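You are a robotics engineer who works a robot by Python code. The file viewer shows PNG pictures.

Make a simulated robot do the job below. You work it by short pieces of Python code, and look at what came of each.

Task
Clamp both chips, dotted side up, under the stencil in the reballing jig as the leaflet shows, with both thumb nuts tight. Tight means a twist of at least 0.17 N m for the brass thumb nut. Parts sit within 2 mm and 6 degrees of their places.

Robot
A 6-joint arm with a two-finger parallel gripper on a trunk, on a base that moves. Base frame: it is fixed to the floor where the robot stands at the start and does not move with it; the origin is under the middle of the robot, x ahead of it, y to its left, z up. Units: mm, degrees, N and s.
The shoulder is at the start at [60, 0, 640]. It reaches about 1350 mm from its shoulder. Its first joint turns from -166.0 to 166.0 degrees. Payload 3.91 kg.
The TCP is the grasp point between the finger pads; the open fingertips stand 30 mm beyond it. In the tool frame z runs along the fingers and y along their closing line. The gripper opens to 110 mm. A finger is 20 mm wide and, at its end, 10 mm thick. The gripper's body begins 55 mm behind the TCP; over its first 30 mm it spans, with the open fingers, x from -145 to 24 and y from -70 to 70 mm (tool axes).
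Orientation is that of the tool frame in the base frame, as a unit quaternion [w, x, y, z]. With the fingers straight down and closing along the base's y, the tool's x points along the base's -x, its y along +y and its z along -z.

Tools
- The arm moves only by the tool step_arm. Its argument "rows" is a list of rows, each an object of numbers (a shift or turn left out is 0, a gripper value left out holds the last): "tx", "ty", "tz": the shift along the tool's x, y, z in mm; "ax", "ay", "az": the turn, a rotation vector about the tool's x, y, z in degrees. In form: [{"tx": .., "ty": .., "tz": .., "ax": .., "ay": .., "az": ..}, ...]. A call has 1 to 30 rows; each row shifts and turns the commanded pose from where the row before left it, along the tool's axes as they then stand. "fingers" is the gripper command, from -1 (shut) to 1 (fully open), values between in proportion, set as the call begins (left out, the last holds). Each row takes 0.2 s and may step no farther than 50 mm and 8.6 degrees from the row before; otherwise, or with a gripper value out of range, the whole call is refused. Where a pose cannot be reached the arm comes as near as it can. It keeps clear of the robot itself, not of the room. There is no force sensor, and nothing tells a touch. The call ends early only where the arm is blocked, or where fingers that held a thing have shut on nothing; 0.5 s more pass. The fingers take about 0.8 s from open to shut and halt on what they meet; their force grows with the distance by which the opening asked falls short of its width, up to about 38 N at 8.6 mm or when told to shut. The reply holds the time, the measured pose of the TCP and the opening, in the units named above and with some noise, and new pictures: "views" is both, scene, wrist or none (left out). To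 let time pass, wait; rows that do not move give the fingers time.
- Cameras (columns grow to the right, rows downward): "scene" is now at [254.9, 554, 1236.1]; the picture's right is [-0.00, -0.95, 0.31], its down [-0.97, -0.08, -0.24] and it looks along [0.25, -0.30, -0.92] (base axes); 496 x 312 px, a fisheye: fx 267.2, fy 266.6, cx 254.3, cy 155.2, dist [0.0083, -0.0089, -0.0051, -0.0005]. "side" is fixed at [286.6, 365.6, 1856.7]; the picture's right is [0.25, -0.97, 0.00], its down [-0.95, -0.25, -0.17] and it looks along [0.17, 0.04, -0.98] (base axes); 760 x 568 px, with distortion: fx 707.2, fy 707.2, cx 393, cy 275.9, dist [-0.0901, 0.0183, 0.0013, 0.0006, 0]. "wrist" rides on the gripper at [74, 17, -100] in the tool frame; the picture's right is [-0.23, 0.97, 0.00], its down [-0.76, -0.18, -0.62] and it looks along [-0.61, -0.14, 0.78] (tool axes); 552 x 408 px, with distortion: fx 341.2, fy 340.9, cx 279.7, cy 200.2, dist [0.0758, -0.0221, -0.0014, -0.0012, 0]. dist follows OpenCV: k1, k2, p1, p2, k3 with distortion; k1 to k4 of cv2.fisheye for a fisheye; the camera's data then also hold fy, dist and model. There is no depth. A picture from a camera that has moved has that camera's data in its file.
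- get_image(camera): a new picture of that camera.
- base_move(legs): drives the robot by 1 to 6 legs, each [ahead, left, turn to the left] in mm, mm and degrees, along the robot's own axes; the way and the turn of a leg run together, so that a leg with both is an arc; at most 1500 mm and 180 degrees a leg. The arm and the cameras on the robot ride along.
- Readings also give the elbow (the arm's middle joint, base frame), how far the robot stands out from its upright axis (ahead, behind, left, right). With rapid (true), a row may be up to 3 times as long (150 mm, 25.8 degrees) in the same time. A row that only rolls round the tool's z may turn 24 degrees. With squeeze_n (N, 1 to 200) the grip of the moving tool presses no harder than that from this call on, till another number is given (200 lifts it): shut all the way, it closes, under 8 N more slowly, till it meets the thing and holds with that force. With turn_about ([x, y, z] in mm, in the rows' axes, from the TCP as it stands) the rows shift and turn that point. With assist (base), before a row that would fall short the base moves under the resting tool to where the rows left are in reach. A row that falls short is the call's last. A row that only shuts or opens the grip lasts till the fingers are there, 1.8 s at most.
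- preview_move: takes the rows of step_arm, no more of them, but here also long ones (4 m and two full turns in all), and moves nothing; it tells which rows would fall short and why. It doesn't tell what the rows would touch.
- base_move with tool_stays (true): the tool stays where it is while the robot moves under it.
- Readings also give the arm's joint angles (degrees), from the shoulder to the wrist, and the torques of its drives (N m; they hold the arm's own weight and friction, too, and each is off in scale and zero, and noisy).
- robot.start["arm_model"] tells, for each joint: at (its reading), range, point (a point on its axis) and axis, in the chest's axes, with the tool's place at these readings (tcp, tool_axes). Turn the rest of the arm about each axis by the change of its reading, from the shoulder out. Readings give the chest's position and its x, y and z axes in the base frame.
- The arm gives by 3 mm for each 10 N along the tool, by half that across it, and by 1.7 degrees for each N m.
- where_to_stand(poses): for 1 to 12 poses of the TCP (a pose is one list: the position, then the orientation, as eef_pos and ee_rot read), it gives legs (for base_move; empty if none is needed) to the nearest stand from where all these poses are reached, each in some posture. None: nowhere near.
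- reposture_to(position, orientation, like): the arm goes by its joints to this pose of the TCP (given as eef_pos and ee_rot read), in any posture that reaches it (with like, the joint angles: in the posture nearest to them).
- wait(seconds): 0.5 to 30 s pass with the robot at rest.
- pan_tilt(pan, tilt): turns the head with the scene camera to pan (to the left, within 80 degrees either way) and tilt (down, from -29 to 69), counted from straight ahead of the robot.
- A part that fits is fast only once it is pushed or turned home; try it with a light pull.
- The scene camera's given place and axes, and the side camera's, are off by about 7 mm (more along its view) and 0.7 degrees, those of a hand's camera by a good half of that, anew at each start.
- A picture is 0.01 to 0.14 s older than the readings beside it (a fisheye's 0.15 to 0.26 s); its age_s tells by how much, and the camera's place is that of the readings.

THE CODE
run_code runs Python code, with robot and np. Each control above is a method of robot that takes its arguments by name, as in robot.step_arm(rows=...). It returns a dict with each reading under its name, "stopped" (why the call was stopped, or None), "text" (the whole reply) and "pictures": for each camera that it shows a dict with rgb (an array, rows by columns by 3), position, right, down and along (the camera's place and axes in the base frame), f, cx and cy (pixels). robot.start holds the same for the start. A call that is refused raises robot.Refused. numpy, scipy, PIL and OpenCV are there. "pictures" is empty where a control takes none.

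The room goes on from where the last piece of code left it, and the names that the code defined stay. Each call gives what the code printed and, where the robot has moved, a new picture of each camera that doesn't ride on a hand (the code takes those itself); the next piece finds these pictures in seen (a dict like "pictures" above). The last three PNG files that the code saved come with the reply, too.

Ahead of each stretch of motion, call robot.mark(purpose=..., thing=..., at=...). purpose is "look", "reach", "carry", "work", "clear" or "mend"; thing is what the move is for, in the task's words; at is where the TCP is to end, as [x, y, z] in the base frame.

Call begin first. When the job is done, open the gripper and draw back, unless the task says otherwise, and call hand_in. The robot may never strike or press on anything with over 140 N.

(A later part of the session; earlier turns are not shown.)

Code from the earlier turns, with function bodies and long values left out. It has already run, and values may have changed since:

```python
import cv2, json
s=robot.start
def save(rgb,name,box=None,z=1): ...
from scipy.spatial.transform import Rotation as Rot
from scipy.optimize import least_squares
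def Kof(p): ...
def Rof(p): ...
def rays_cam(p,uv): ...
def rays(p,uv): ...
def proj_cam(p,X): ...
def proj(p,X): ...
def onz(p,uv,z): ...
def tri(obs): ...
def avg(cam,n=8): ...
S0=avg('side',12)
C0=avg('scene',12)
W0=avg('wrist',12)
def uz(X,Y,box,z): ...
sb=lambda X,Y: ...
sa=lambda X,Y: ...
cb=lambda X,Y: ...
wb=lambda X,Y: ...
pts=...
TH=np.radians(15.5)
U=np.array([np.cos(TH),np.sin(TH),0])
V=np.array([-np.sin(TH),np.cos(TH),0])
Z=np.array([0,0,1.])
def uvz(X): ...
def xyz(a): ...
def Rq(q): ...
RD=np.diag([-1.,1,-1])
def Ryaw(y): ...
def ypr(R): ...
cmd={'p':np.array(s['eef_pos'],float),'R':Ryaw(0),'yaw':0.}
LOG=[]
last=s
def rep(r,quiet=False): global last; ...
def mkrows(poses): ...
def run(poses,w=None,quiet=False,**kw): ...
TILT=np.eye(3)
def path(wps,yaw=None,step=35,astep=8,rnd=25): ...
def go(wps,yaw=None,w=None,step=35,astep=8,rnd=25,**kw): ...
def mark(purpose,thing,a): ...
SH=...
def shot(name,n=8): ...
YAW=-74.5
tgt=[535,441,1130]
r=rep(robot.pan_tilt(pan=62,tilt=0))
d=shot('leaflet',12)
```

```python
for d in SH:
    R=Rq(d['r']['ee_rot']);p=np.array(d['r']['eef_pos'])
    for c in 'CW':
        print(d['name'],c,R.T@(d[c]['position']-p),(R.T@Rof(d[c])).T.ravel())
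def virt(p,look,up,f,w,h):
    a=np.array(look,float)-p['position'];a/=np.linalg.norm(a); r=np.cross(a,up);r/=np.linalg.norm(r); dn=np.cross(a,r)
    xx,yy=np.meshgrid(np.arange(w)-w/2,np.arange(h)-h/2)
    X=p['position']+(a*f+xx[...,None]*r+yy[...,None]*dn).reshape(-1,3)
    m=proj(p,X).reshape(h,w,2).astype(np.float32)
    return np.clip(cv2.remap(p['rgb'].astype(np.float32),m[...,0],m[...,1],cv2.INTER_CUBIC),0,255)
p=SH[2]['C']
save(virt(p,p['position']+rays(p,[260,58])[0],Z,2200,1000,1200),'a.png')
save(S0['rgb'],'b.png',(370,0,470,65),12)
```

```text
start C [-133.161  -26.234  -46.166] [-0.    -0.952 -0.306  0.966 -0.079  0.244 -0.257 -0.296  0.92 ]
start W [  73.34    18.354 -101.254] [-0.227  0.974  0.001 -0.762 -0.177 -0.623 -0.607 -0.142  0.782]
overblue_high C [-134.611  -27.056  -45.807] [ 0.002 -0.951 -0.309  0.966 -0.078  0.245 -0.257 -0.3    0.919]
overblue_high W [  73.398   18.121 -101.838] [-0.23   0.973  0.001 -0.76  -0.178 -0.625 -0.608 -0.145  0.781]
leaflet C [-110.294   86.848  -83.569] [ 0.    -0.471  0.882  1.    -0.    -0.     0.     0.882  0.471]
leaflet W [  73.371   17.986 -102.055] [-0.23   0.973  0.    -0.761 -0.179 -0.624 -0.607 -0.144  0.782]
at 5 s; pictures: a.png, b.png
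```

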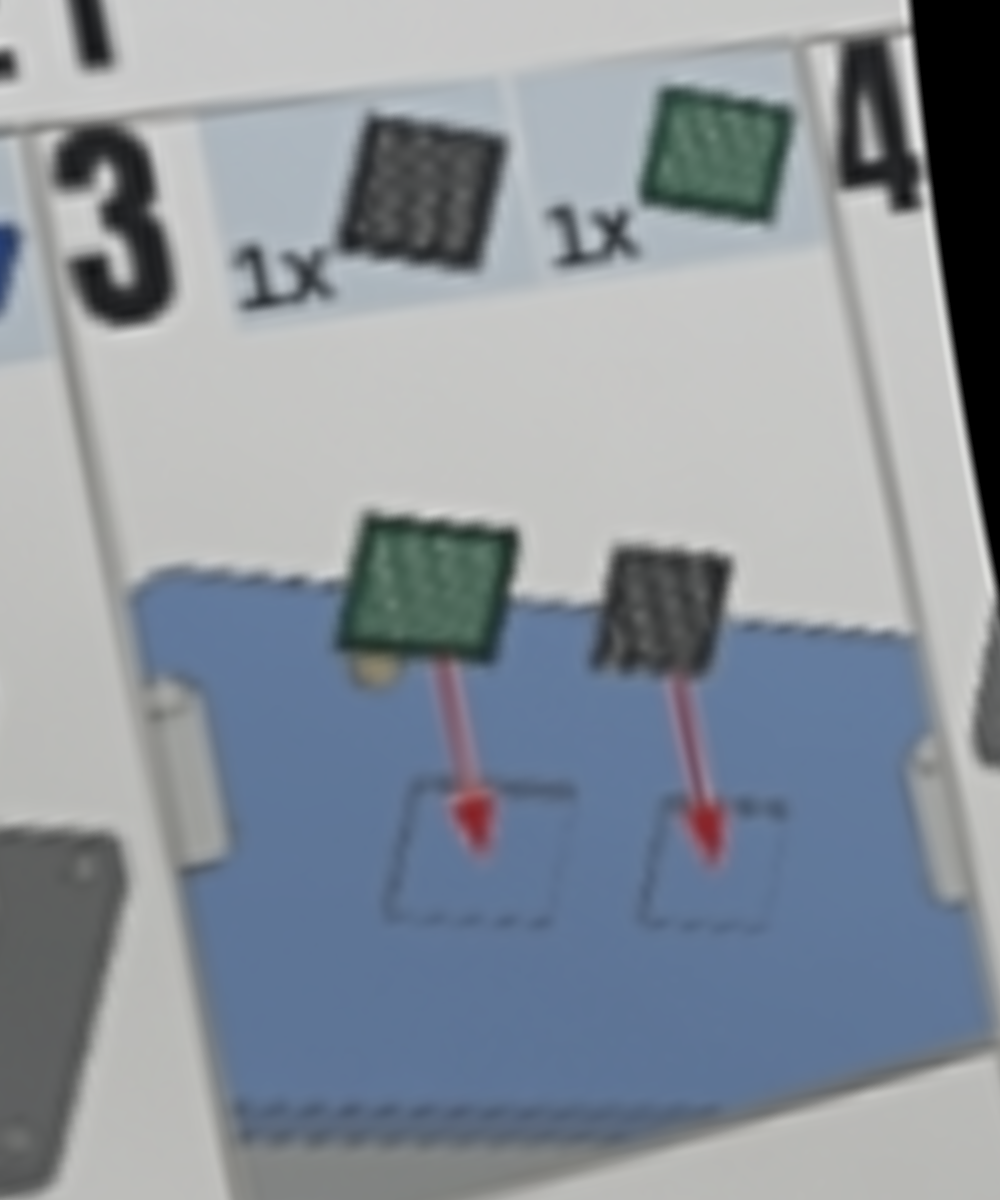

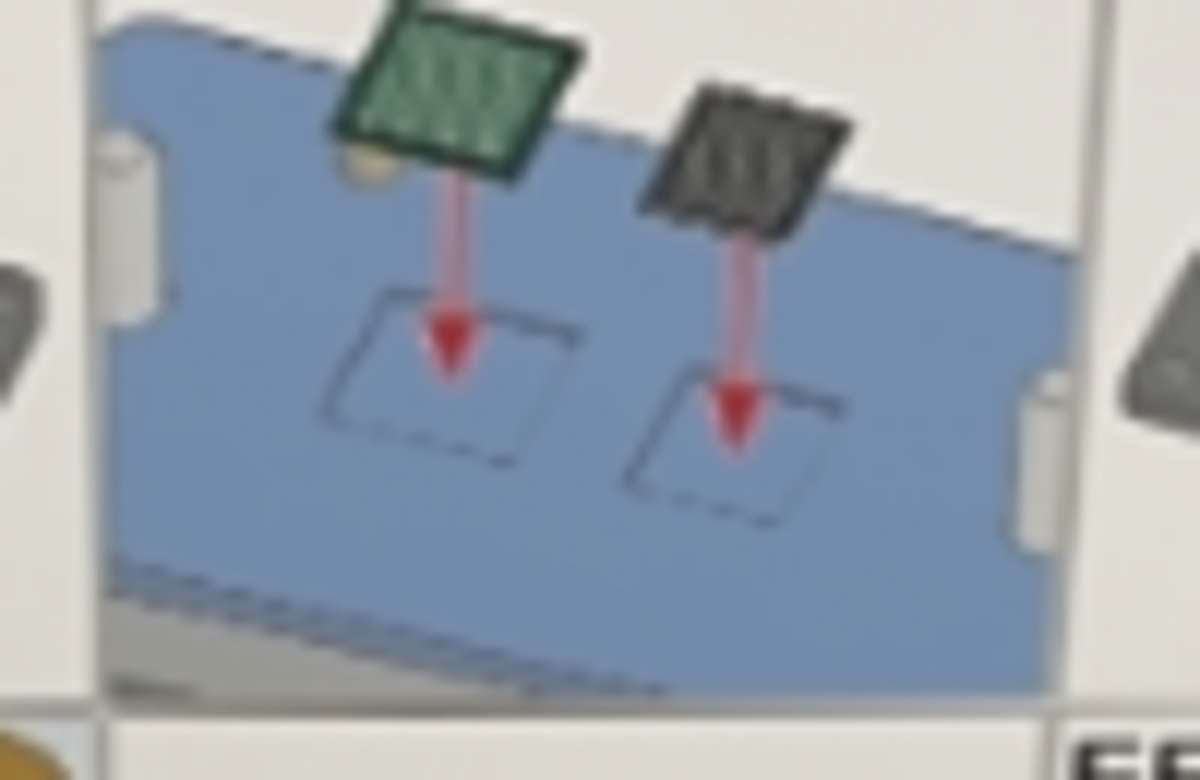

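```python
mark('look','blue plate',tgt)
r=rep(robot.pan_tilt(pan=0,tilt=26)); print(r['head pan, tilt'])
d=shot('overblue_high2',12)
def show(d,zw=2.5,zc=3):
    save(d['W']['rgb'],'a.png',None,zw); save(d['C']['rgb'],'b.png',None,zc)
def camtool(d):
    R=Rq(d['r']['ee_rot']);p=np.array(d['r']['eef_pos'])
    for c in 'CW':
        print(d['name'],c,R.T@(d[c]['position']-p),(R.T@Rof(d[c])).T.ravel())
show(d); camtool(d)
```

```text
t 7.0 stop None uvz [ 532.715  441.703 1131.   ] err [-2.285  0.703  1.   ] ypr [-74.565   0.204   0.299] w 70.1
   q [-59.5, 6.9, 0.0, 75.7, 0.1, 96.9, 134.1] tau [-0.64, -33.01, -0.79, -24.34, -0.09, 0.22, -0.13]
[-0.1, 26.1]
shot 3 overblue_high2
overblue_high2 C [-64.734  -0.069 -30.639] [ 0.001 -1.    -0.003  0.899  0.002 -0.439  0.439 -0.002  0.899]
overblue_high2 W [  73.398   17.889 -102.055] [-0.23   0.973  0.    -0.761 -0.179 -0.624 -0.607 -0.144  0.782]
at 7 s; pictures: scene, side, a.png, b.png
```

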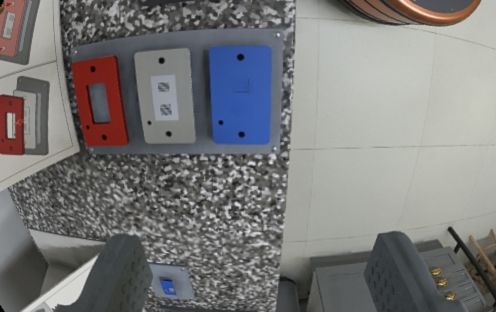

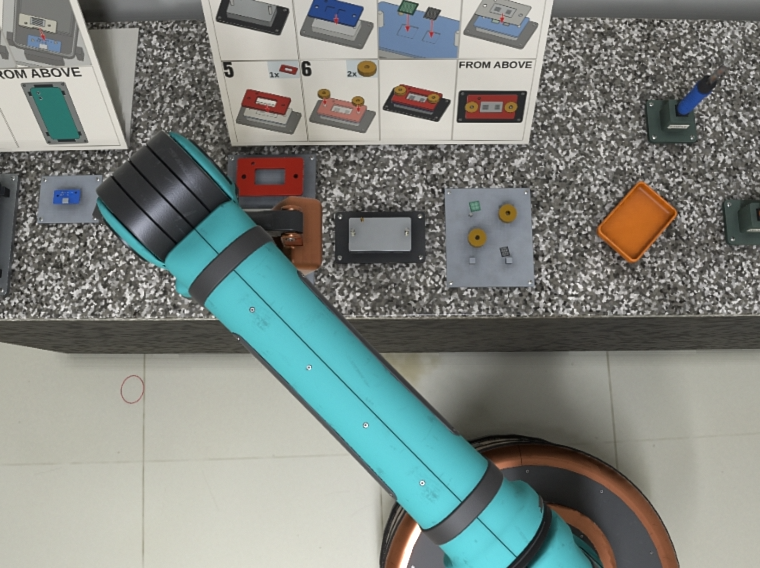

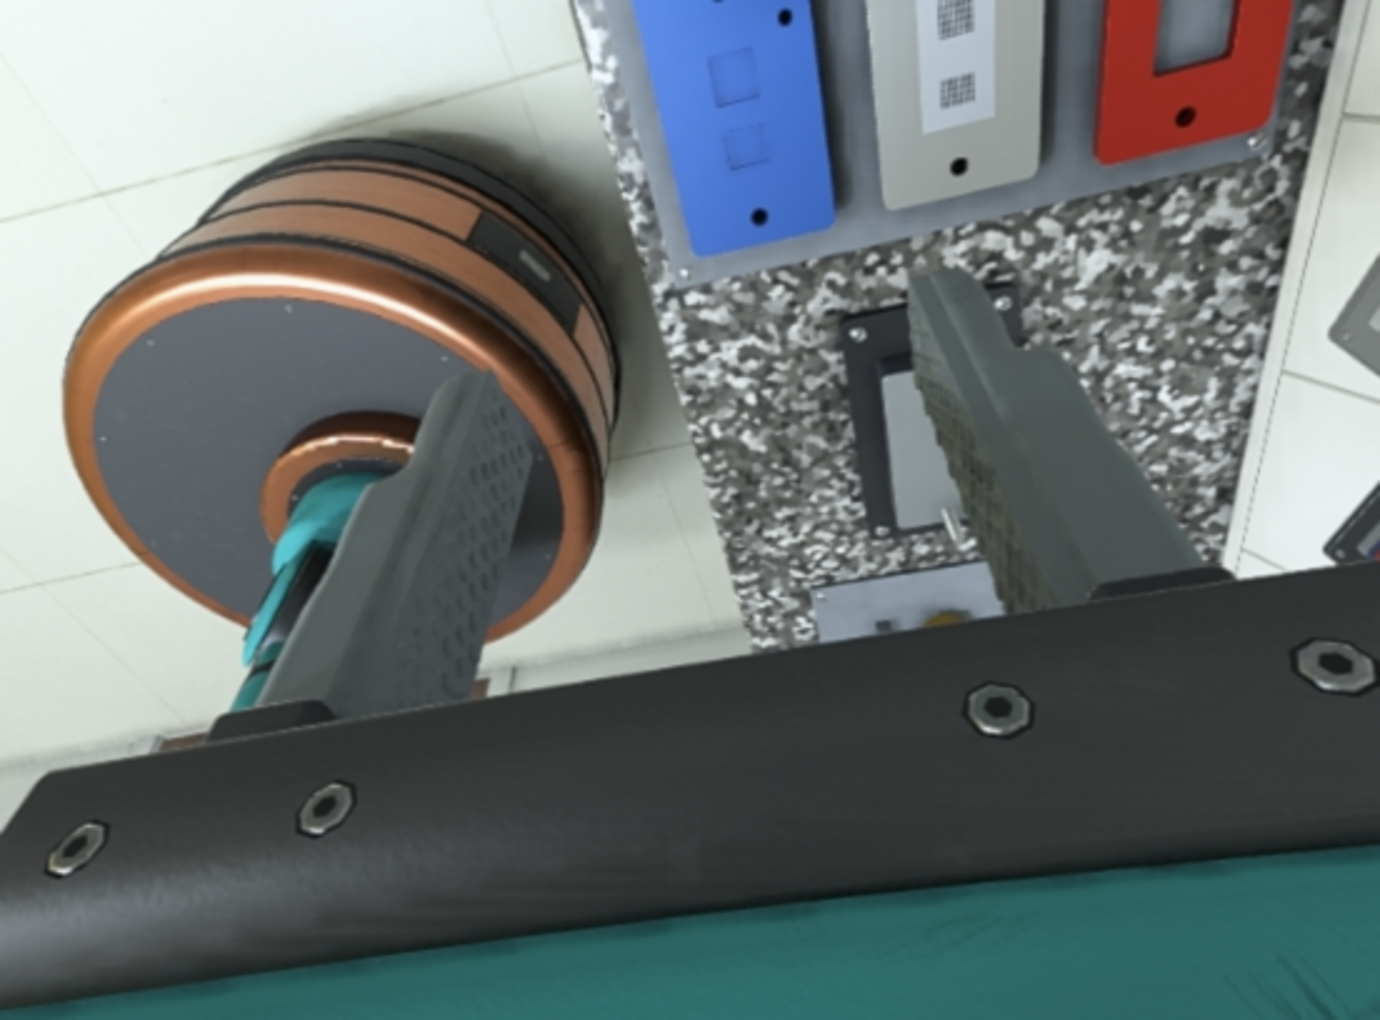

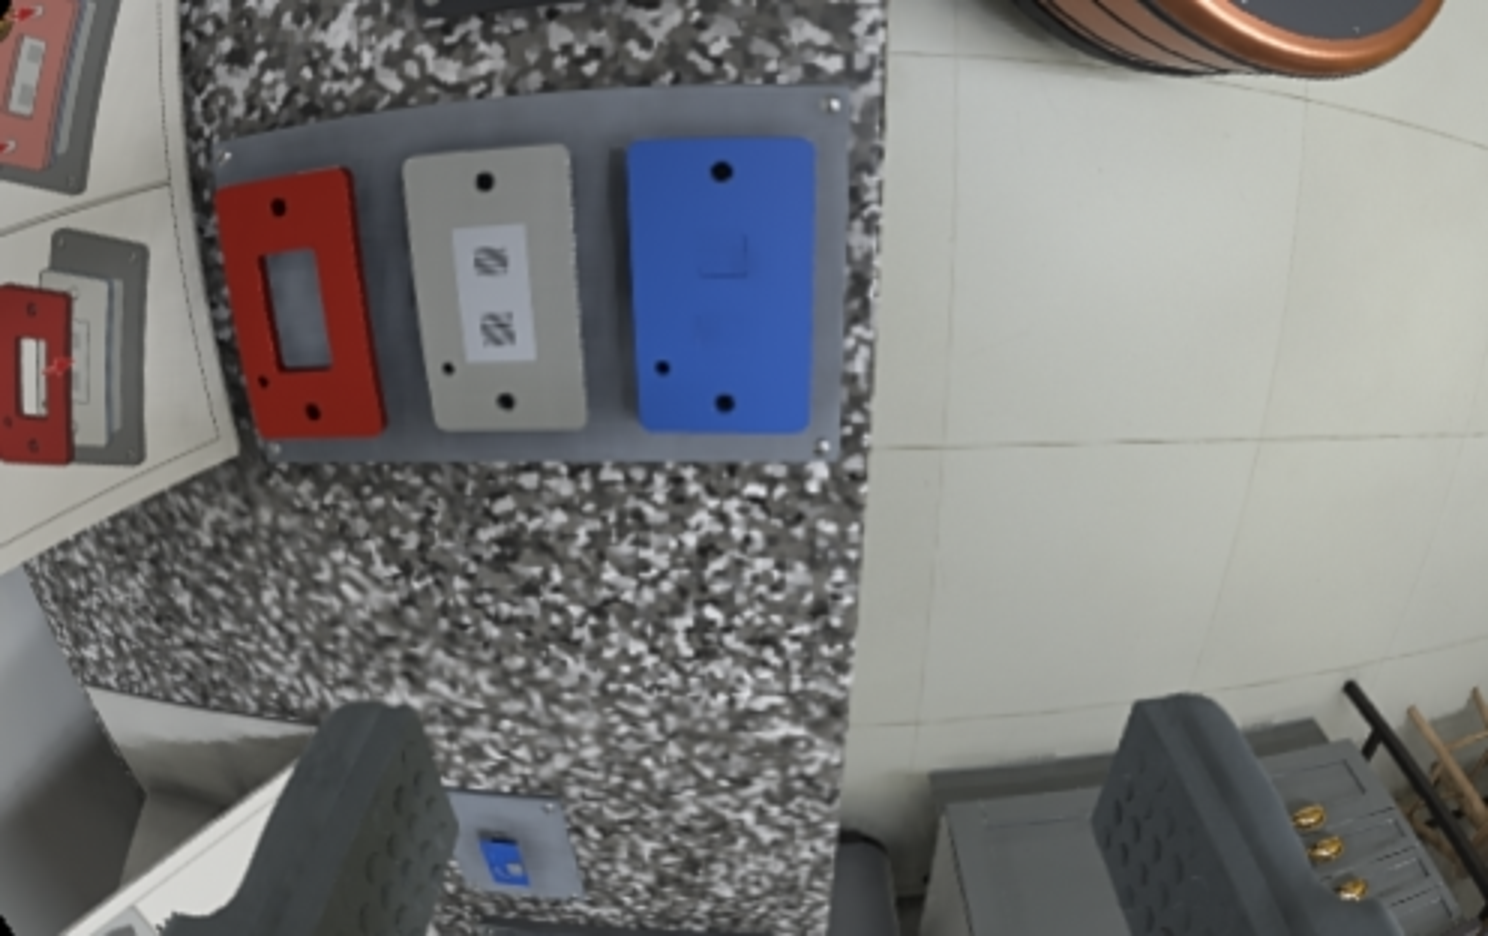

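```python
mark('reach','blue plate',[537,441,1000])
go([[536,441,1055]],w=66); d=shot('blue1055')
go([[537,441,1000]]); d=shot('blue1000')
show(d); camtool(SH[-2]); camtool(d)
```

```text
t 8.3 stop None uvz [ 533.336  441.323 1056.3  ] err [-2.664  0.323  1.3  ] ypr [-74.473  -0.139   0.182] w 65.9
   q [-59.4, 6.0, 0.0, 84.7, 0.1, 89.1, 134.0] tau [-1.45, -33.45, -0.34, -25.21, -0.11, 0.14, -0.08]
shot 4 blue1055
t 9.5 stop None uvz [ 534.256  441.275 1001.4  ] err [-2.744  0.275  1.4  ] ypr [-74.473  -0.139   0.182] w 65.9
   q [-59.3, 6.0, 0.0, 90.5, 0.1, 83.3, 134.0] tau [-0.04, -33.2, -0.82, -24.97, 0.0, 0.08, -0.14]
shot 5 blue1000
blue1055 C [-64.575  -0.399 -30.905] [ 0.003 -1.    -0.     0.899  0.003 -0.439  0.439  0.001  0.899]
blue1055 W [  74.119   17.665 -100.407] [-0.229  0.973 -0.001 -0.761 -0.18  -0.623 -0.607 -0.142  0.782]
blue1000 C [-64.753  -0.136 -30.706] [ 0.003 -1.    -0.     0.899  0.003 -0.439  0.439  0.001  0.899]
blue1000 W [  72.076   17.927 -100.715] [-0.23   0.973 -0.002 -0.761 -0.181 -0.623 -0.606 -0.142  0.783]
at 10 s; pictures: scene, side, a.png, b.png
```

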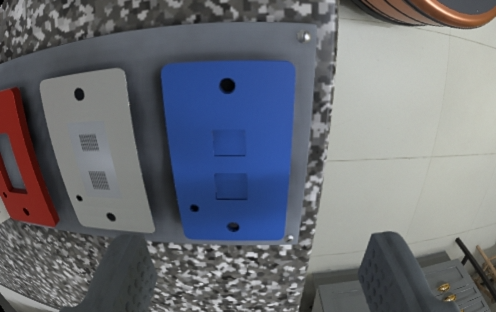

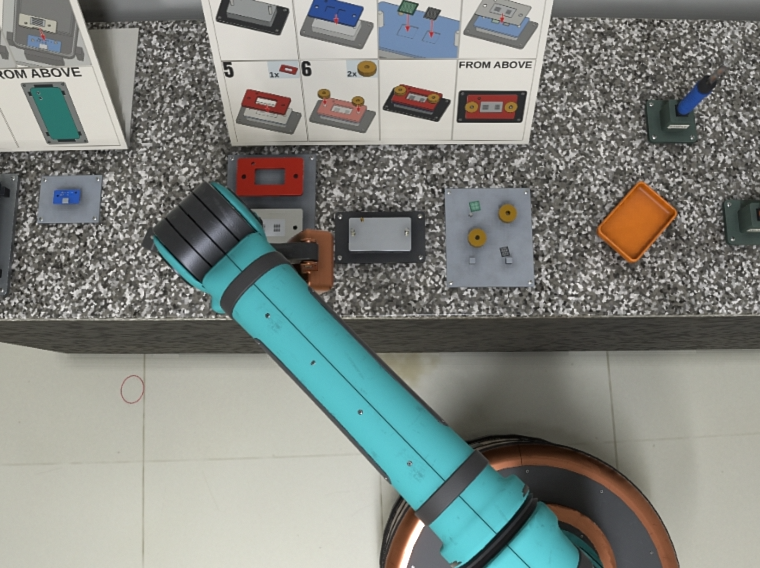

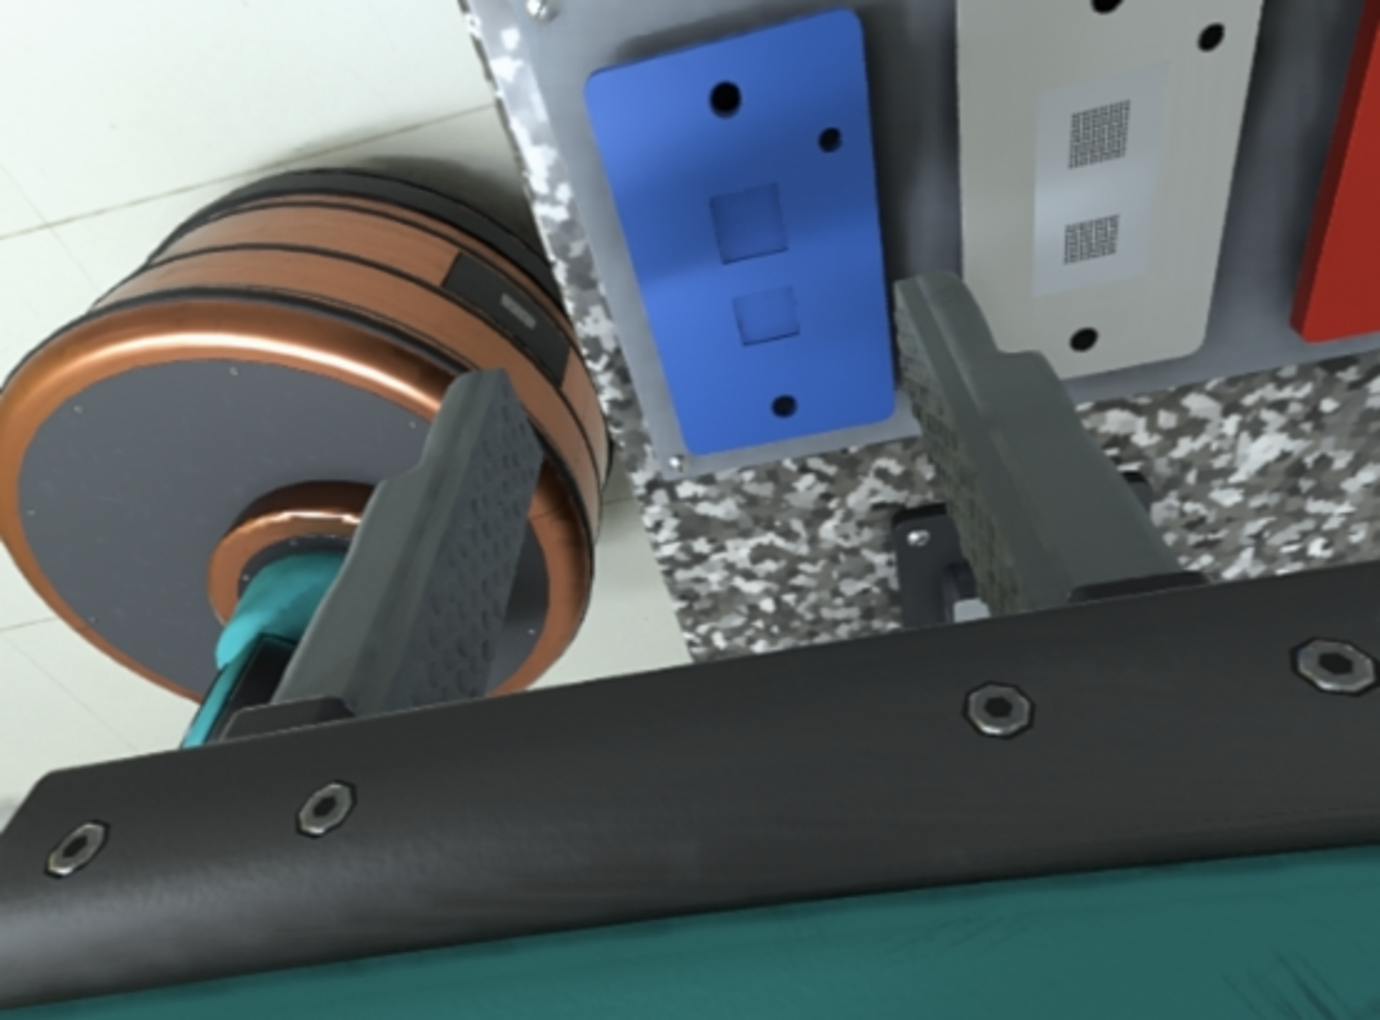

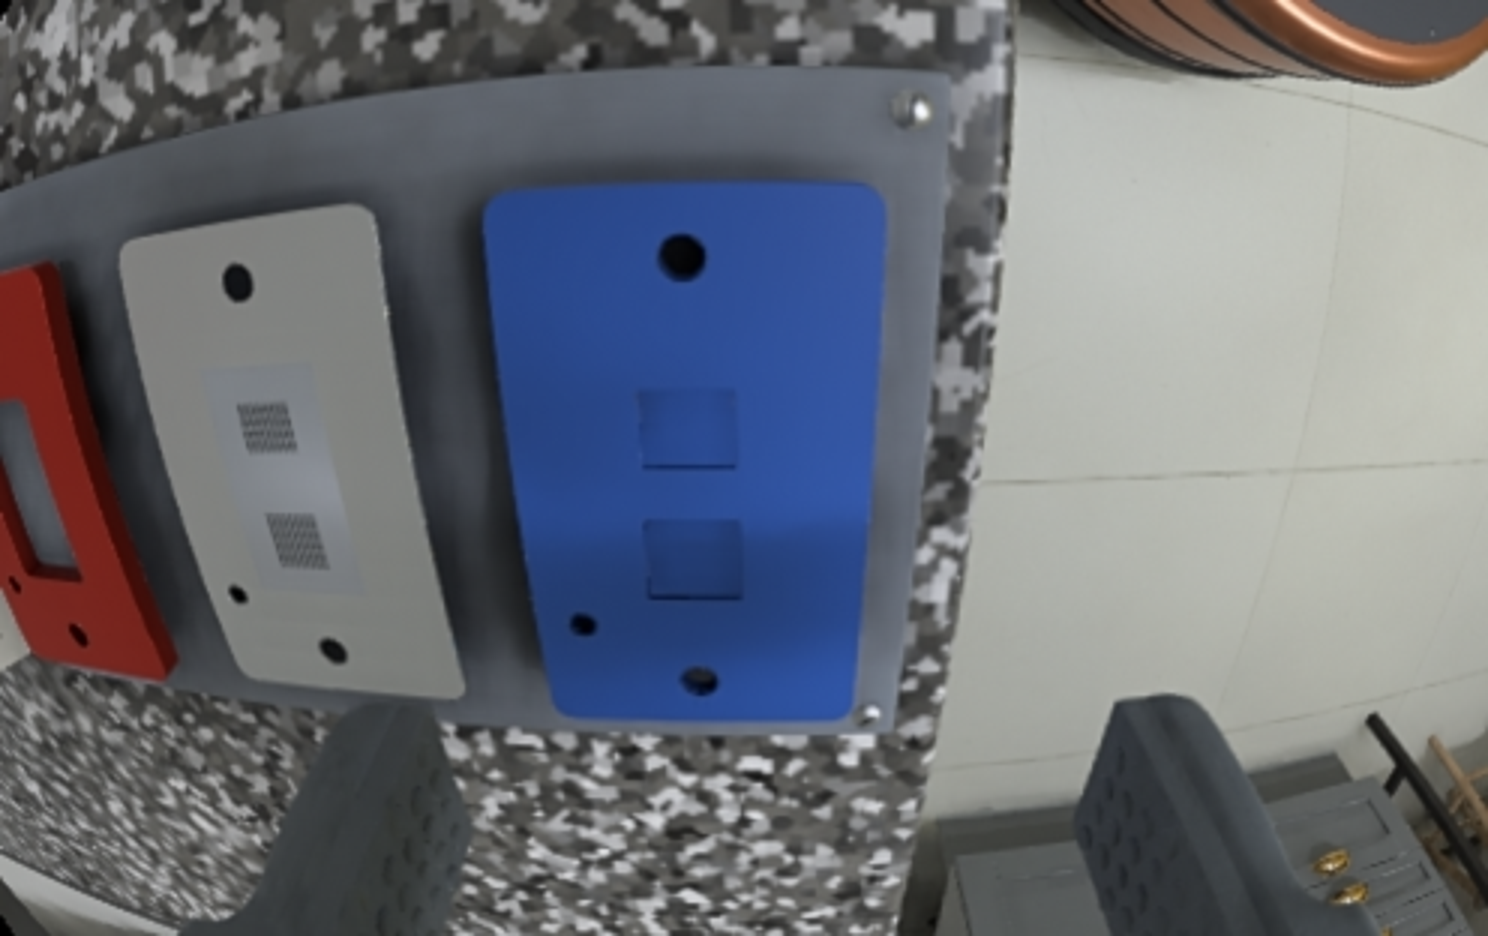

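```python
import time, os
print(os.cpu_count())
MU=np.array([U,V,Z])
def T(R,p): M=np.eye(4);M[:3,:3]=R;M[:3,3]=p;return M
def dT(x): return T(Rot.from_rotvec(x[3:],degrees=True).as_matrix(),x[:3])
def logT(M): return np.r_[M[:3,3],Rot.from_matrix(M[:3,:3]).as_rotvec(degrees=True)]
inv=np.linalg.inv
def Tread(d): return T(MU@Rq(d['r']['ee_rot']),MU@np.array(d['r']['eef_pos']))
def Tcam(p): return T(MU@Rof(p),MU@p['position'])
def ap(M,X): return np.asarray(X,float)@M[:3,:3].T+M[:3,3]
def meanT(Ms): return T(Rot.from_matrix([M[:3,:3] for M in Ms]).mean().as_matrix(),np.mean([M[:3,3] for M in Ms],0))
HE0={'W':meanT([inv(Tread(d))@Tcam(d['W']) for d in SH]),'C':meanT([inv(Tread(d))@Tcam(d['C']) for d in SH[3:]]),
     'C0':meanT([inv(Tread(d))@Tcam(d['C']) for d in SH[1:2]])}
HE={k:v.copy() for k,v in HE0.items()}
for d in SH: d['T']=Tread(d)
CAL={'S':Tcam(S0),'z0':915.}
def key(i,c): return 'C0' if c=='C' and i<2 else c
def vT(v):
    i,c=v
    return CAL['S'] if c=='S' else SH[i]['T']@HE[key(i%len(SH),c)]
def vproj(v,X): return proj_cam(SH[v[0]][v[1]],ap(inv(vT(v)),np.asarray(X,float).reshape(-1,3)))
def hit(M,dc,z):
    d=dc@M[:3,:3].T; return M[:3,3]+d*((z-M[2,3])/d[:,2])[:,None]
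def vonz(v,uv,z): return hit(vT(v),rays_cam(SH[v[0]][v[1]],uv),z)
def ortho(v,box,z,res,gray=False,M=None,img=None):
    # box=(u0,u1,v0,v1); picture: up=+u, left=+v
    us=np.arange(box[1],box[0]-1e-6,-res); vs=np.arange(box[3],box[2]-1e-6,-res)
    vv,uu=np.meshgrid(vs,us); X=np.c_[uu.ravel(),vv.ravel(),np.full(uu.size,z)]
    p=SH[v[0]][v[1]]; Xc=ap(inv(vT(v) if M is None else M),X); m=proj_cam(p,Xc); m[(Xc[:,2]<0.45*np.linalg.norm(Xc,axis=1))]=-99
    m=m.reshape(*uu.shape,2).astype(np.float32)
    im=(p['rgb'] if img is None else img).astype(np.float32)
    if gray: im=im.mean(2)
    return cv2.remap(im,m[...,0],m[...,1],cv2.INTER_CUBIC),m
BOX=(490,730,-100,760); RES=.5
EXC=[(490,716,378,506),(553,636,222,362),(520,660,78,208)]
def prep(v):
    o,m=ortho(v,BOX,CAL['z0'],RES,True); h,w=SH[v[0]][v[1]]['rgb'].shape[:2]
    ok=(m[...,0]>2)&(m[...,0]<w-3)&(m[...,1]>2)&(m[...,1]<h-3)
    for e in EXC: ok[max(0,int((BOX[1]-e[1])/RES)):int((BOX[1]-e[0])/RES)+1,int((BOX[3]-e[3])/RES):int((BOX[3]-e[2])/RES)]=False
    ok[-12:]=False
    gy=np.gradient(m,axis=0);gx=np.gradient(m,axis=1)
    a=(gx**2).sum(-1);b=(gx*gy).sum(-1);c=(gy**2).sum(-1)
    ps=RES/np.sqrt(np.maximum((a+c)/2-np.sqrt((a-c)**2/4+b*b),1e-6))
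    lg=np.log(np.maximum(o,0)+25); hp=cv2.GaussianBlur(lg,(0,0),1.0)-cv2.GaussianBlur(lg,(0,0),6)
    ok&=(ps<2.6)&(cv2.blur(np.abs(lg-cv2.GaussianBlur(lg,(0,0),3)),(13,13))>0.02)
    return dict(hp=hp,ok=cv2.erode(ok.astype(np.uint8),np.ones((33,33),np.uint8),borderValue=0)>0,ps=ps,v=v)
def sub(c,y,x):
    f=lambda a,b,d:(a-d)/(2*(a-2*b+d)-1e-9)
    return y+f(c[y-1,x],c[y,x],c[y+1,x]),x+f(c[y,x-1],c[y,x],c[y,x+1])
def match(A,B,rad,thr=.75,st=16,hw=15):
    out=[];H,Wd=A['hp'].shape; Bp=np.pad(B['hp'],rad)
    ys,xs=np.nonzero((A['ok']&B['ok'])[::st,::st])
    for y,x in zip(ys*st,xs*st):
        c=cv2.matchTemplate(Bp[y-hw:y+hw+1+2*rad,x-hw:x+hw+1+2*rad],A['hp'][y-hw:y+hw+1,x-hw:x+hw+1],cv2.TM_CCOEFF_NORMED)
        j,i=np.unravel_index(c.argmax(),c.shape)
        if c[j,i]<thr or min(i,j)<1 or max(i,j)>=2*rad: continue
        j,i=sub(c,j,i); out.append((y,x,y+j-rad,x+i-rad,np.hypot(A['ps'][y,x],B['ps'][y,x])))
    if len(out)<4: return None
    o=np.array(out); f=lambda y,x: np.c_[BOX[1]-y*RES,BOX[3]-x*RES,np.full(len(y),CAL['z0'])]
    return dict(a=A['v'],b=B['v'],da=ap(inv(vT(A['v'])),f(o[:,0],o[:,1])),db=ap(inv(vT(B['v'])),f(o[:,2],o[:,3])),s=o[:,4],sh=np.median(o[:,2:4]-o[:,:2],0)*RES)
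t0=time.time()
VIEWS=[(0,'S'),(0,'W'),(0,'C'),(1,'W'),(1,'C'),(3,'W'),(3,'C'),(4,'W'),(4,'C'),(5,'W'),(5,'C')]
P={v:prep(v) for v in VIEWS}
MS=[m for m in (match(P[(0,'S')],P[v],40,.65) for v in VIEWS[1:]) if m]
for m in MS: print(m['a'],m['b'],len(m['s']),m['sh'])
print(time.time()-t0)
save(np.vstack([np.clip(ortho(v,BOX,915,1)[0],0,255) for v in [(0,'S'),(0,'C'),(3,'C'),(4,'W')]]),'a.png',None,1.5)
```

```text
2
(0, 'S') (0, 'W') 304 [-1.023  6.372]
(0, 'S') (0, 'C') 528 [-3.054  4.785]
(0, 'S') (1, 'W') 217 [-9.093  0.492]
(0, 'S') (1, 'C') 349 [-9.87   2.697]
(0, 'S') (3, 'W') 219 [-8.924  0.745]
(0, 'S') (3, 'C') 500 [-10.591   8.822]
(0, 'S') (4, 'W') 191 [-7.266 -1.382]
(0, 'S') (4, 'C') 338 [-8.581 11.636]
(0, 'S') (5, 'W') 73 [-11.765  -2.306]
(0, 'S') (5, 'C') 99 [-8.614 12.625]
3.4597296714782715
at 10 s; pictures: a.png
```

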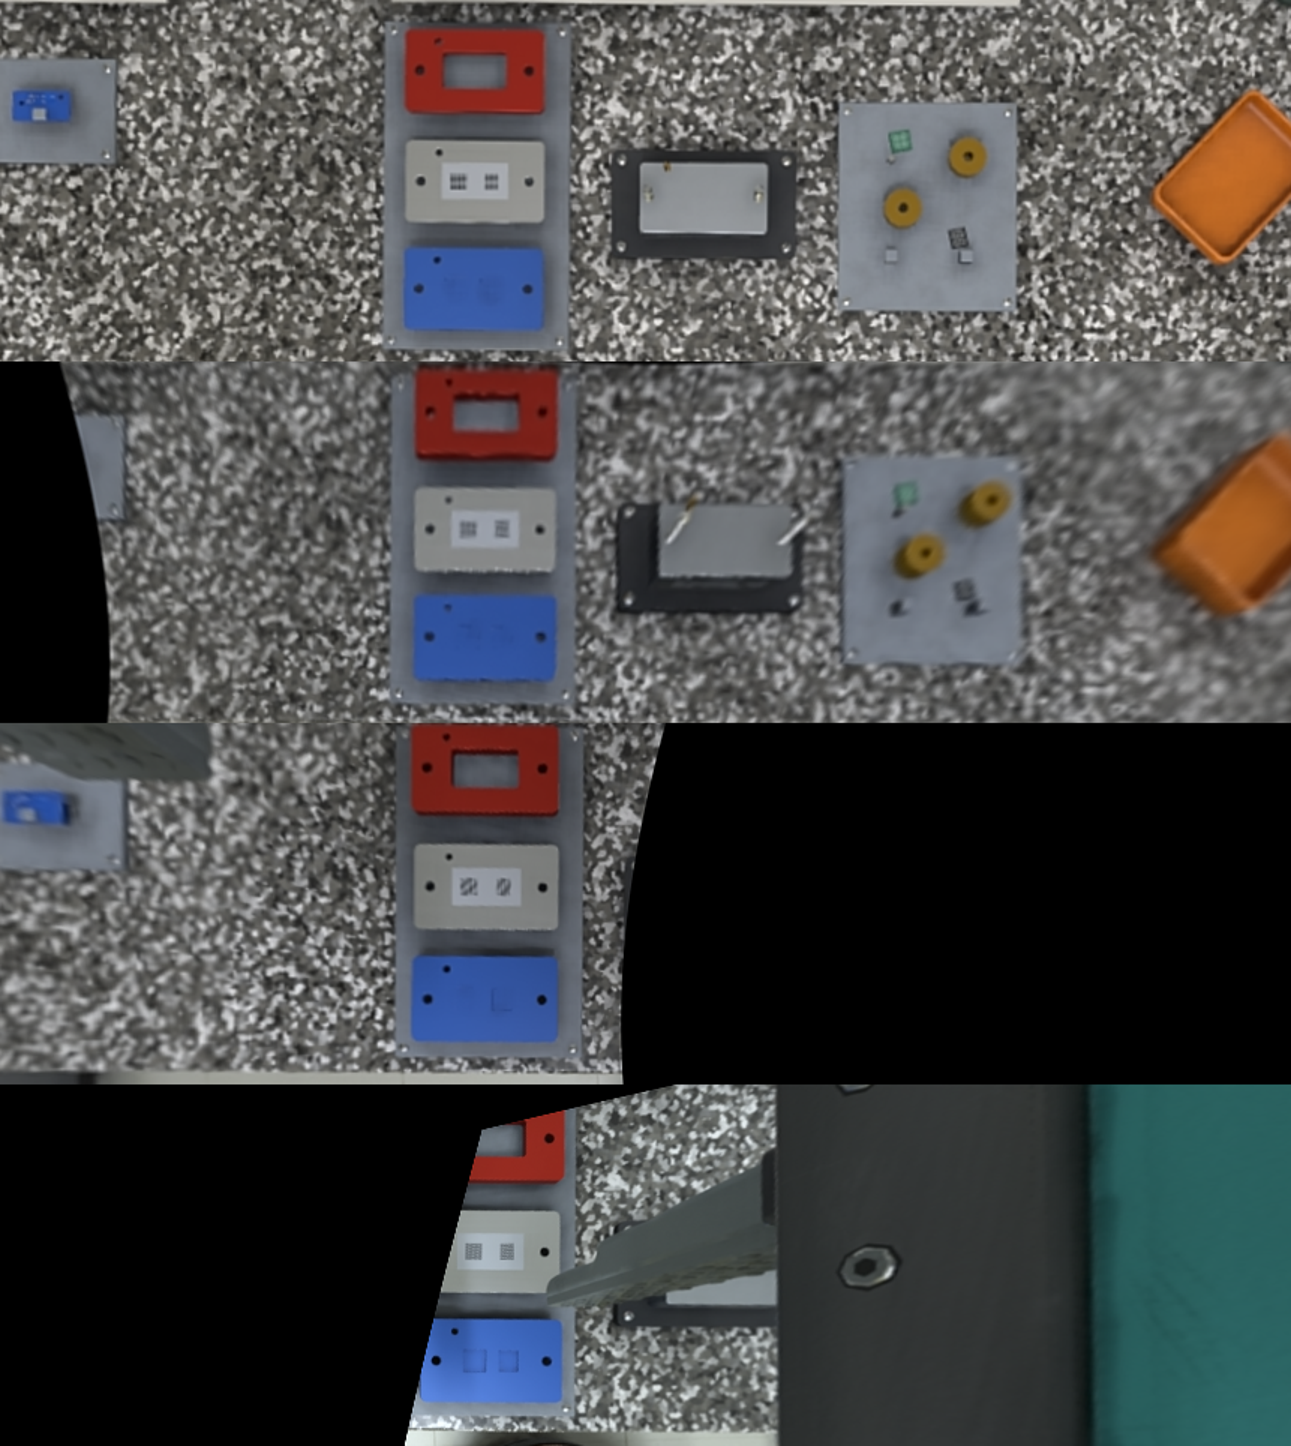

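```python
LM={}   # name -> list of (view, uv)
PIV=np.array([590,330,980.])
def Gof(g): return T(np.eye(3),PIV)@dT(np.r_[0,0,0,g[0],g[1],0])@T(np.eye(3),-PIV)
CAL['g']=np.zeros(2)
def tri2(Ms,ds):
    A=np.zeros((3,3));b=np.zeros(3);Q=[]
    for M,dc in zip(Ms,ds):
        d=M[:3,:3]@dc;d/=np.linalg.norm(d);w=1/max(40,abs(M[2,3]-930)/abs(d[2]))**2
        N=(np.eye(3)-np.outer(d,d))*w;A+=N;b+=N@M[:3,3]
    return np.linalg.solve(A,b)
def vtri(obs,pr=True):
    X=tri2([vT(v) for v,_ in obs],[rays_cam(SH[v[0]][v[1]],uv)[0] for v,uv in obs])
    return X,np.array([vproj(v,X)[0]-uv for v,uv in obs]).round(2).tolist()
def BA(MS,nmax=120,extra=None,nfev=25):
    ids=sorted({v[0] for m in MS for v in (m['a'],m['b']) if v[1]!='S'}); ks=list(HE)
    rng=np.random.default_rng(0); M2=[]
    for m in MS:
        ix=rng.permutation(len(m['s']))[:nmax]; M2.append((m['a'],m['b'],m['da'][ix],m['db'][ix],m['s'][ix]))
    L2=[([v for v,_ in o],[rays_cam(SH[v[0]][v[1]],uv)[0] for v,uv in o]) for o in LM.values()]
    Tr={i:Tread(SH[i]) for i in ids}; Ts=Tcam(S0)
    x0=np.concatenate([[CAL['z0']],CAL['g'],logT(inv(Ts)@CAL['S'])]+[logT(inv(HE0[k])@HE[k]) for k in ks]+[logT(inv(Gof(CAL['g'])@Tr[i])@SH[i]['T']) for i in ids])
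    def unpack(x):
        CAL['z0']=x[0];CAL['g']=x[1:3].copy();G=Gof(x[1:3]);y=x[3:].reshape(-1,6);CAL['S']=Ts@dT(y[0])
        for j,k in enumerate(ks): HE[k]=HE0[k]@dT(y[1+j])
        for j,i in enumerate(ids): SH[i]['T']=G@Tr[i]@dT(y[1+len(ks)+j])
        return y
    sg=np.array([[7]*3+[.7]*3]+[([2.5]*3+[.25]*3 if k=='W' else [5]*3+[.5]*3) for k in ks]+[([1.]*3+[.15]*3 if i==0 else [.25]*3+[.08]*3) for i in ids])
    rob=lambda r: r/(1+(r/2)**2)**.35
    def res(x,rp=False):
        y=unpack(x); out=[(y/sg).ravel(),x[1:3]/.15,(y[2]-y[3])/np.array([2]*3+[.3]*3)]
        C={}
        def g(v):
            if v not in C: C[v]=vT(v)
            return C[v]
        for a,b,da,db,s_ in M2:
            Xa,Xb=hit(g(a),da,x[0]),hit(g(b),db,x[0])
            sc=(np.linalg.norm(Xa[0]-g(a)[:3,3])+np.linalg.norm(Xb[0]-g(b)[:3,3]))/(np.linalg.norm(da[0])+np.linalg.norm(db[0]))
            e=(Xa-Xb)[:,:2]/sc; out.append(rob((e/s_[:,None]/.15).ravel()))
            if rp: rp.append((a,b,len(e),np.median(np.abs(e/s_[:,None]))*1.48,np.median(e,0)))
        for vs,ds in L2:
            Ms=[g(v) for v in vs];X=tri2(Ms,ds)
            for M,dc in zip(Ms,ds):
                c=M[:3,:3].T@(X-M[:3,3]); out.append(rob((c[:2]/c[2]-dc[:2])*300/.15))
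        if extra: out.append(extra())
        return np.concatenate(out)
    sol=least_squares(res,x0,x_scale='jac',max_nfev=nfev); rp=[0];res(sol.x,rp); y=unpack(sol.x)
    print('cost',sol.cost,len(sol.fun),'z0',CAL['z0'],'g',CAL['g'],'px',np.median([r[3] for r in rp[1:]]),'worst',sorted(rp[1:],key=lambda r:-r[3])[:3])
    for n,yy in zip(['S']+ks+ids,y): print(n,yy)
def pairs(vs,rad=5,thr=.8):
    P={v:prep(v) for v in vs}
    return [m for m in (match(P[a],P[b],rad,thr) for i,a in enumerate(vs) for b in vs[i+1:]) if m]
t0=time.time();BA(MS); MS=pairs(VIEWS); BA(MS,60); print(time.time()-t0)
for k in HE: print(k,HE[k][:3,3])
```

```text
cost 387.0233366800481 2326 z0 904.9927538533885 g [-0.066 -0.25 ] px 0.06101261142037537 worst [((0, 'S'), (5, 'W'), 73, np.float64(0.110185484781969), array([0.087, 0.012])), ((0, 'S'), (5, 'C'), 99, np.float64(0.09650101528955093), array([-0.115,  0.007])), ((0, 'S'), (0, 'C'), 120, np.float64(0.0899788637224474), array([ 0.037, -0.088]))]
S [-8.514  2.505 -2.006  0.73   1.038 -0.027]
W [-1.442  0.285 -1.593 -0.161  0.195  0.033]
C [-2.161  0.439  4.058  0.52   0.459  0.346]
C0 [-3.53  -0.991  3.666  0.412  0.507  0.445]
0 [ 0.187 -0.24   0.948  0.002  0.014  0.002]
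1 [-0.524 -0.613  0.097 -0.047  0.018 -0.122]
3 [ 0.339  0.242  0.053  0.046 -0.074  0.016]
4 [ 0.037  0.407 -0.428  0.005  0.067  0.119]
5 [ 0.147 -0.018  0.216  0.    -0.062 -0.014]
cost 1123.184286071494 5402 z0 905.719644427331 g [-0.119 -0.122] px 0.09300448092034691 worst [((5, 'W'), (5, 'C'), 9, np.float64(0.4610833345860888), array([-0.645,  0.187])), ((3, 'W'), (5, 'C'), 9, np.float64(0.3661612435541436), array([-0.592,  0.125])), ((4, 'W'), (4, 'C'), 25, np.float64(0.33251810655259156), array([ 0.617, -0.318]))]
S [-7.965  7.126 -2.97   0.917  0.947 -0.053]
W [-3.492  0.227 -2.957 -0.115  0.255  0.076]
C [-0.083  1.264  4.406  0.352  0.271  0.113]
C0 [-2.033  0.364  2.91   0.448  0.539  0.529]
0 [ 0.14  -0.775 -0.389 -0.222  0.186 -0.23 ]
1 [-0.403 -0.971  0.117 -0.089 -0.036 -0.148]
3 [ 0.514  0.287  0.158  0.082 -0.148  0.03 ]
4 [-0.059  0.516 -0.423  0.022  0.065  0.151]
5 [-0.019  0.197  0.168  0.02   0.012  0.035]
8.332800149917603
W [  75.706   14.973 -103.841]
C [-61.618  -0.116 -27.346]
C0 [-135.012  -26.022  -42.415]
at 10 s; pictures: none, as the robot has not moved
```

```python
from scipy import ndimage as ndi
def hole(v,X,rad=2.7,search=4,res=.1):
    # centre of a dark round hole in a flat face near X; returns pixel, radius, rms
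    R=rad+search+1.5; box=(X[0]-R,X[0]+R,X[1]-R,X[1]+R)
    o,m=ortho(v,box,X[2],res); g=o.max(2); h,w=SH[v[0]][v[1]]['rgb'].shape[:2]
    inside=(m[...,0]>1)&(m[...,0]<w-2)&(m[...,1]>1)&(m[...,1]<h-2); g[~inside]=np.median(g[inside]) if inside.any() else 0
    b=cv2.GaussianBlur(g,(0,0),rad/res*.6); n=g.shape[0]; c0=R/res; k=int(search/res); i0=int(c0)
    sub_=b[i0-k:i0+k+1,i0-k:i0+k+1]; c=np.array(np.unravel_index(sub_.argmin(),sub_.shape),float)+i0-k
    an=np.linspace(0,2*np.pi,48,endpoint=False); D=np.c_[np.sin(an),np.cos(an)]; rr=np.arange(rad*.3,rad+1.7,.05)/res
    for it in range(3):
        Q=c+D[:,None,:]*rr[None,:,None]
        if ndi.map_coordinates(inside.astype(float),[Q[...,0],Q[...,1]],order=0).min()<.5: return None
        pr=ndi.map_coordinates(g,[Q[...,0],Q[...,1]],order=1); gr=ndi.gaussian_filter1d(pr,3,axis=1,order=1,mode='nearest')
        wt=np.maximum(gr-.4*gr.max(1,keepdims=True),0)+1e-9; e=(wt*rr).sum(1)/wt.sum(1)
        A=np.c_[D,np.ones(48)]; sol=np.linalg.lstsq(A,e,rcond=None)[0]; c=c+sol[:2]
    Y=np.array([box[1]-c[0]*res,box[3]-c[1]*res,X[2]])
    return vproj(v,Y)[0],sol[2]*res,np.std(e-A@sol)*res,Y
wa=lambda X,Y: uz(X,Y,(0,0),2.5); ca=lambda X,Y: uz(X,Y,(0,0),3)
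G={'bL':[((5,'W'),wa(725,98)),((5,'C'),ca(700,681))],'bR':[((5,'W'),wa(784,405)),((5,'C'),ca(682,257))],'bK':[((5,'W'),wa(830,139)),((5,'C'),ca(583,624))],
'sR':[((5,'W'),wa(1084,339)),((5,'C'),ca(237,282))],'sK':[((5,'W'),wa(1211,37)),((5,'C'),ca(238,594))],'rR':[((3,'W'),wa(1185,117)),((3,'C'),ca(278,207))]}
GX={k:vtri(o)[0] for k,o in G.items()}
GX['sL']=GX['sR']+GX['bL']-GX['bR']
for k,X in GX.items():
    print(k,X)
    if k[0]=='r': continue
    LM[k]=[]
    for v in VIEWS[3:]:
        h=hole(v,X,2.0 if k[1]=='K' else 2.7)
        if h is not None and h[2]<.2: LM[k].append((v,h[0])); print('  ',v,h[3],round(h[1],2),round(h[2],2))
for d in SH: print(d['r']['head pan, tilt'],d['r']['robot x, y, heading'],d['r']['chest position'],d['r']['chest axes'][2],d['r']['ee_rot'])
```

```text
bL [544.828 472.237 922.048]
   (3, 'C') [544.651 472.045 922.048] 2.79 0.06
   (4, 'W') [545.124 472.101 922.048] 3.02 0.05
   (4, 'C') [544.659 472.102 922.048] 2.96 0.09
   (5, 'W') [544.697 472.111 922.048] 3.01 0.05
   (5, 'C') [544.974 472.211 922.048] 3.18 0.12
bR [544.522 399.681 921.906]
   (1, 'W') [544.13  399.635 921.906] 2.82 0.06
   (3, 'W') [544.495 399.891 921.906] 2.82 0.07
   (3, 'C') [544.249 399.653 921.906] 2.9 0.08
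   (4, 'W') [544.57  399.456 921.906] 2.98 0.08
   (4, 'C') [544.13  399.899 921.906] 3.03 0.04
   (5, 'W') [544.311 399.417 921.906] 3.06 0.07
   (5, 'C') [544.587 399.679 921.906] 3.13 0.08
bK [563.962 459.935 922.143]
   (3, 'W') [564.018 460.025 922.143] 2.06 0.03
   (3, 'C') [563.784 459.856 922.143] 1.99 0.05
   (4, 'W') [564.173 459.881 922.143] 2.08 0.07
   (4, 'C') [563.631 459.827 922.143] 1.96 0.07
   (5, 'W') [563.735 459.863 922.143] 2.21 0.07
   (5, 'C') [564.057 460.055 922.143] 2.14 0.05
sR [617.209 399.183 919.091]
   (1, 'W') [616.528 399.305 919.091] 2.85 0.08
   (3, 'W') [616.876 399.4   919.091] 2.89 0.07
   (3, 'C') [616.696 399.243 919.091] 2.85 0.1
   (4, 'W') [617.126 399.182 919.091] 2.94 0.04
   (4, 'C') [616.459 399.417 919.091] 3.02 0.08
   (5, 'W') [616.835 399.294 919.091] 3.03 0.04
   (5, 'C') [617.289 399.277 919.091] 3.15 0.05
sK [636.439 459.431 919.038]
   (3, 'C') [636.191 459.318 919.038] 1.8 0.05
   (4, 'C') [636.03  459.399 919.038] 1.96 0.08
   (5, 'W') [636.276 459.506 919.038] 2.2 0.04
   (5, 'C') [636.66  459.52  919.038] 2.05 0.1
rR [689.23  398.879 924.772]
sL [617.516 471.739 919.233]
   (3, 'C') [617.204 471.344 919.233] 2.79 0.11
   (4, 'C') [616.9   471.342 919.233] 2.93 0.08
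   (5, 'C') [617.252 471.459 919.233] 2.98 0.1
[-17.9, -14.9] [0.9, -1.6, -0.1] [60.4, 0.8, 639.3] [0.0012, 0.0021, 1.0] [-0.001, 0.001, 1.0, 0.0]
[-17.9, -14.9] [0.9, -1.6, -0.1] [61.1, 1.2, 640.3] [0.0022, 0.0022, 1.0] [-0.001, 0.606, 0.796, 0.004]
[62.0, 0.1] [0.9, -1.6, -0.1] [61.2, 1.2, 640.3] [0.0023, 0.0023, 1.0] [-0.001, 0.606, 0.796, 0.003]
[-0.1, 26.1] [0.9, -1.6, -0.1] [61.2, 1.2, 640.3] [0.0023, 0.0023, 1.0] [-0.001, 0.606, 0.796, 0.003]
[-0.1, 26.1] [0.9, -1.6, -0.1] [61.1, 1.2, 640.3] [0.0022, 0.0022, 1.0] [-0.002, 0.605, 0.796, 0.0]
[-0.1, 26.1] [0.9, -1.6, -0.1] [61.1, 1.2, 640.3] [0.0023, 0.0022, 1.0] [-0.002, 0.605, 0.796, 0.0]
at 10 s; pictures: none, as the robot has not moved
```

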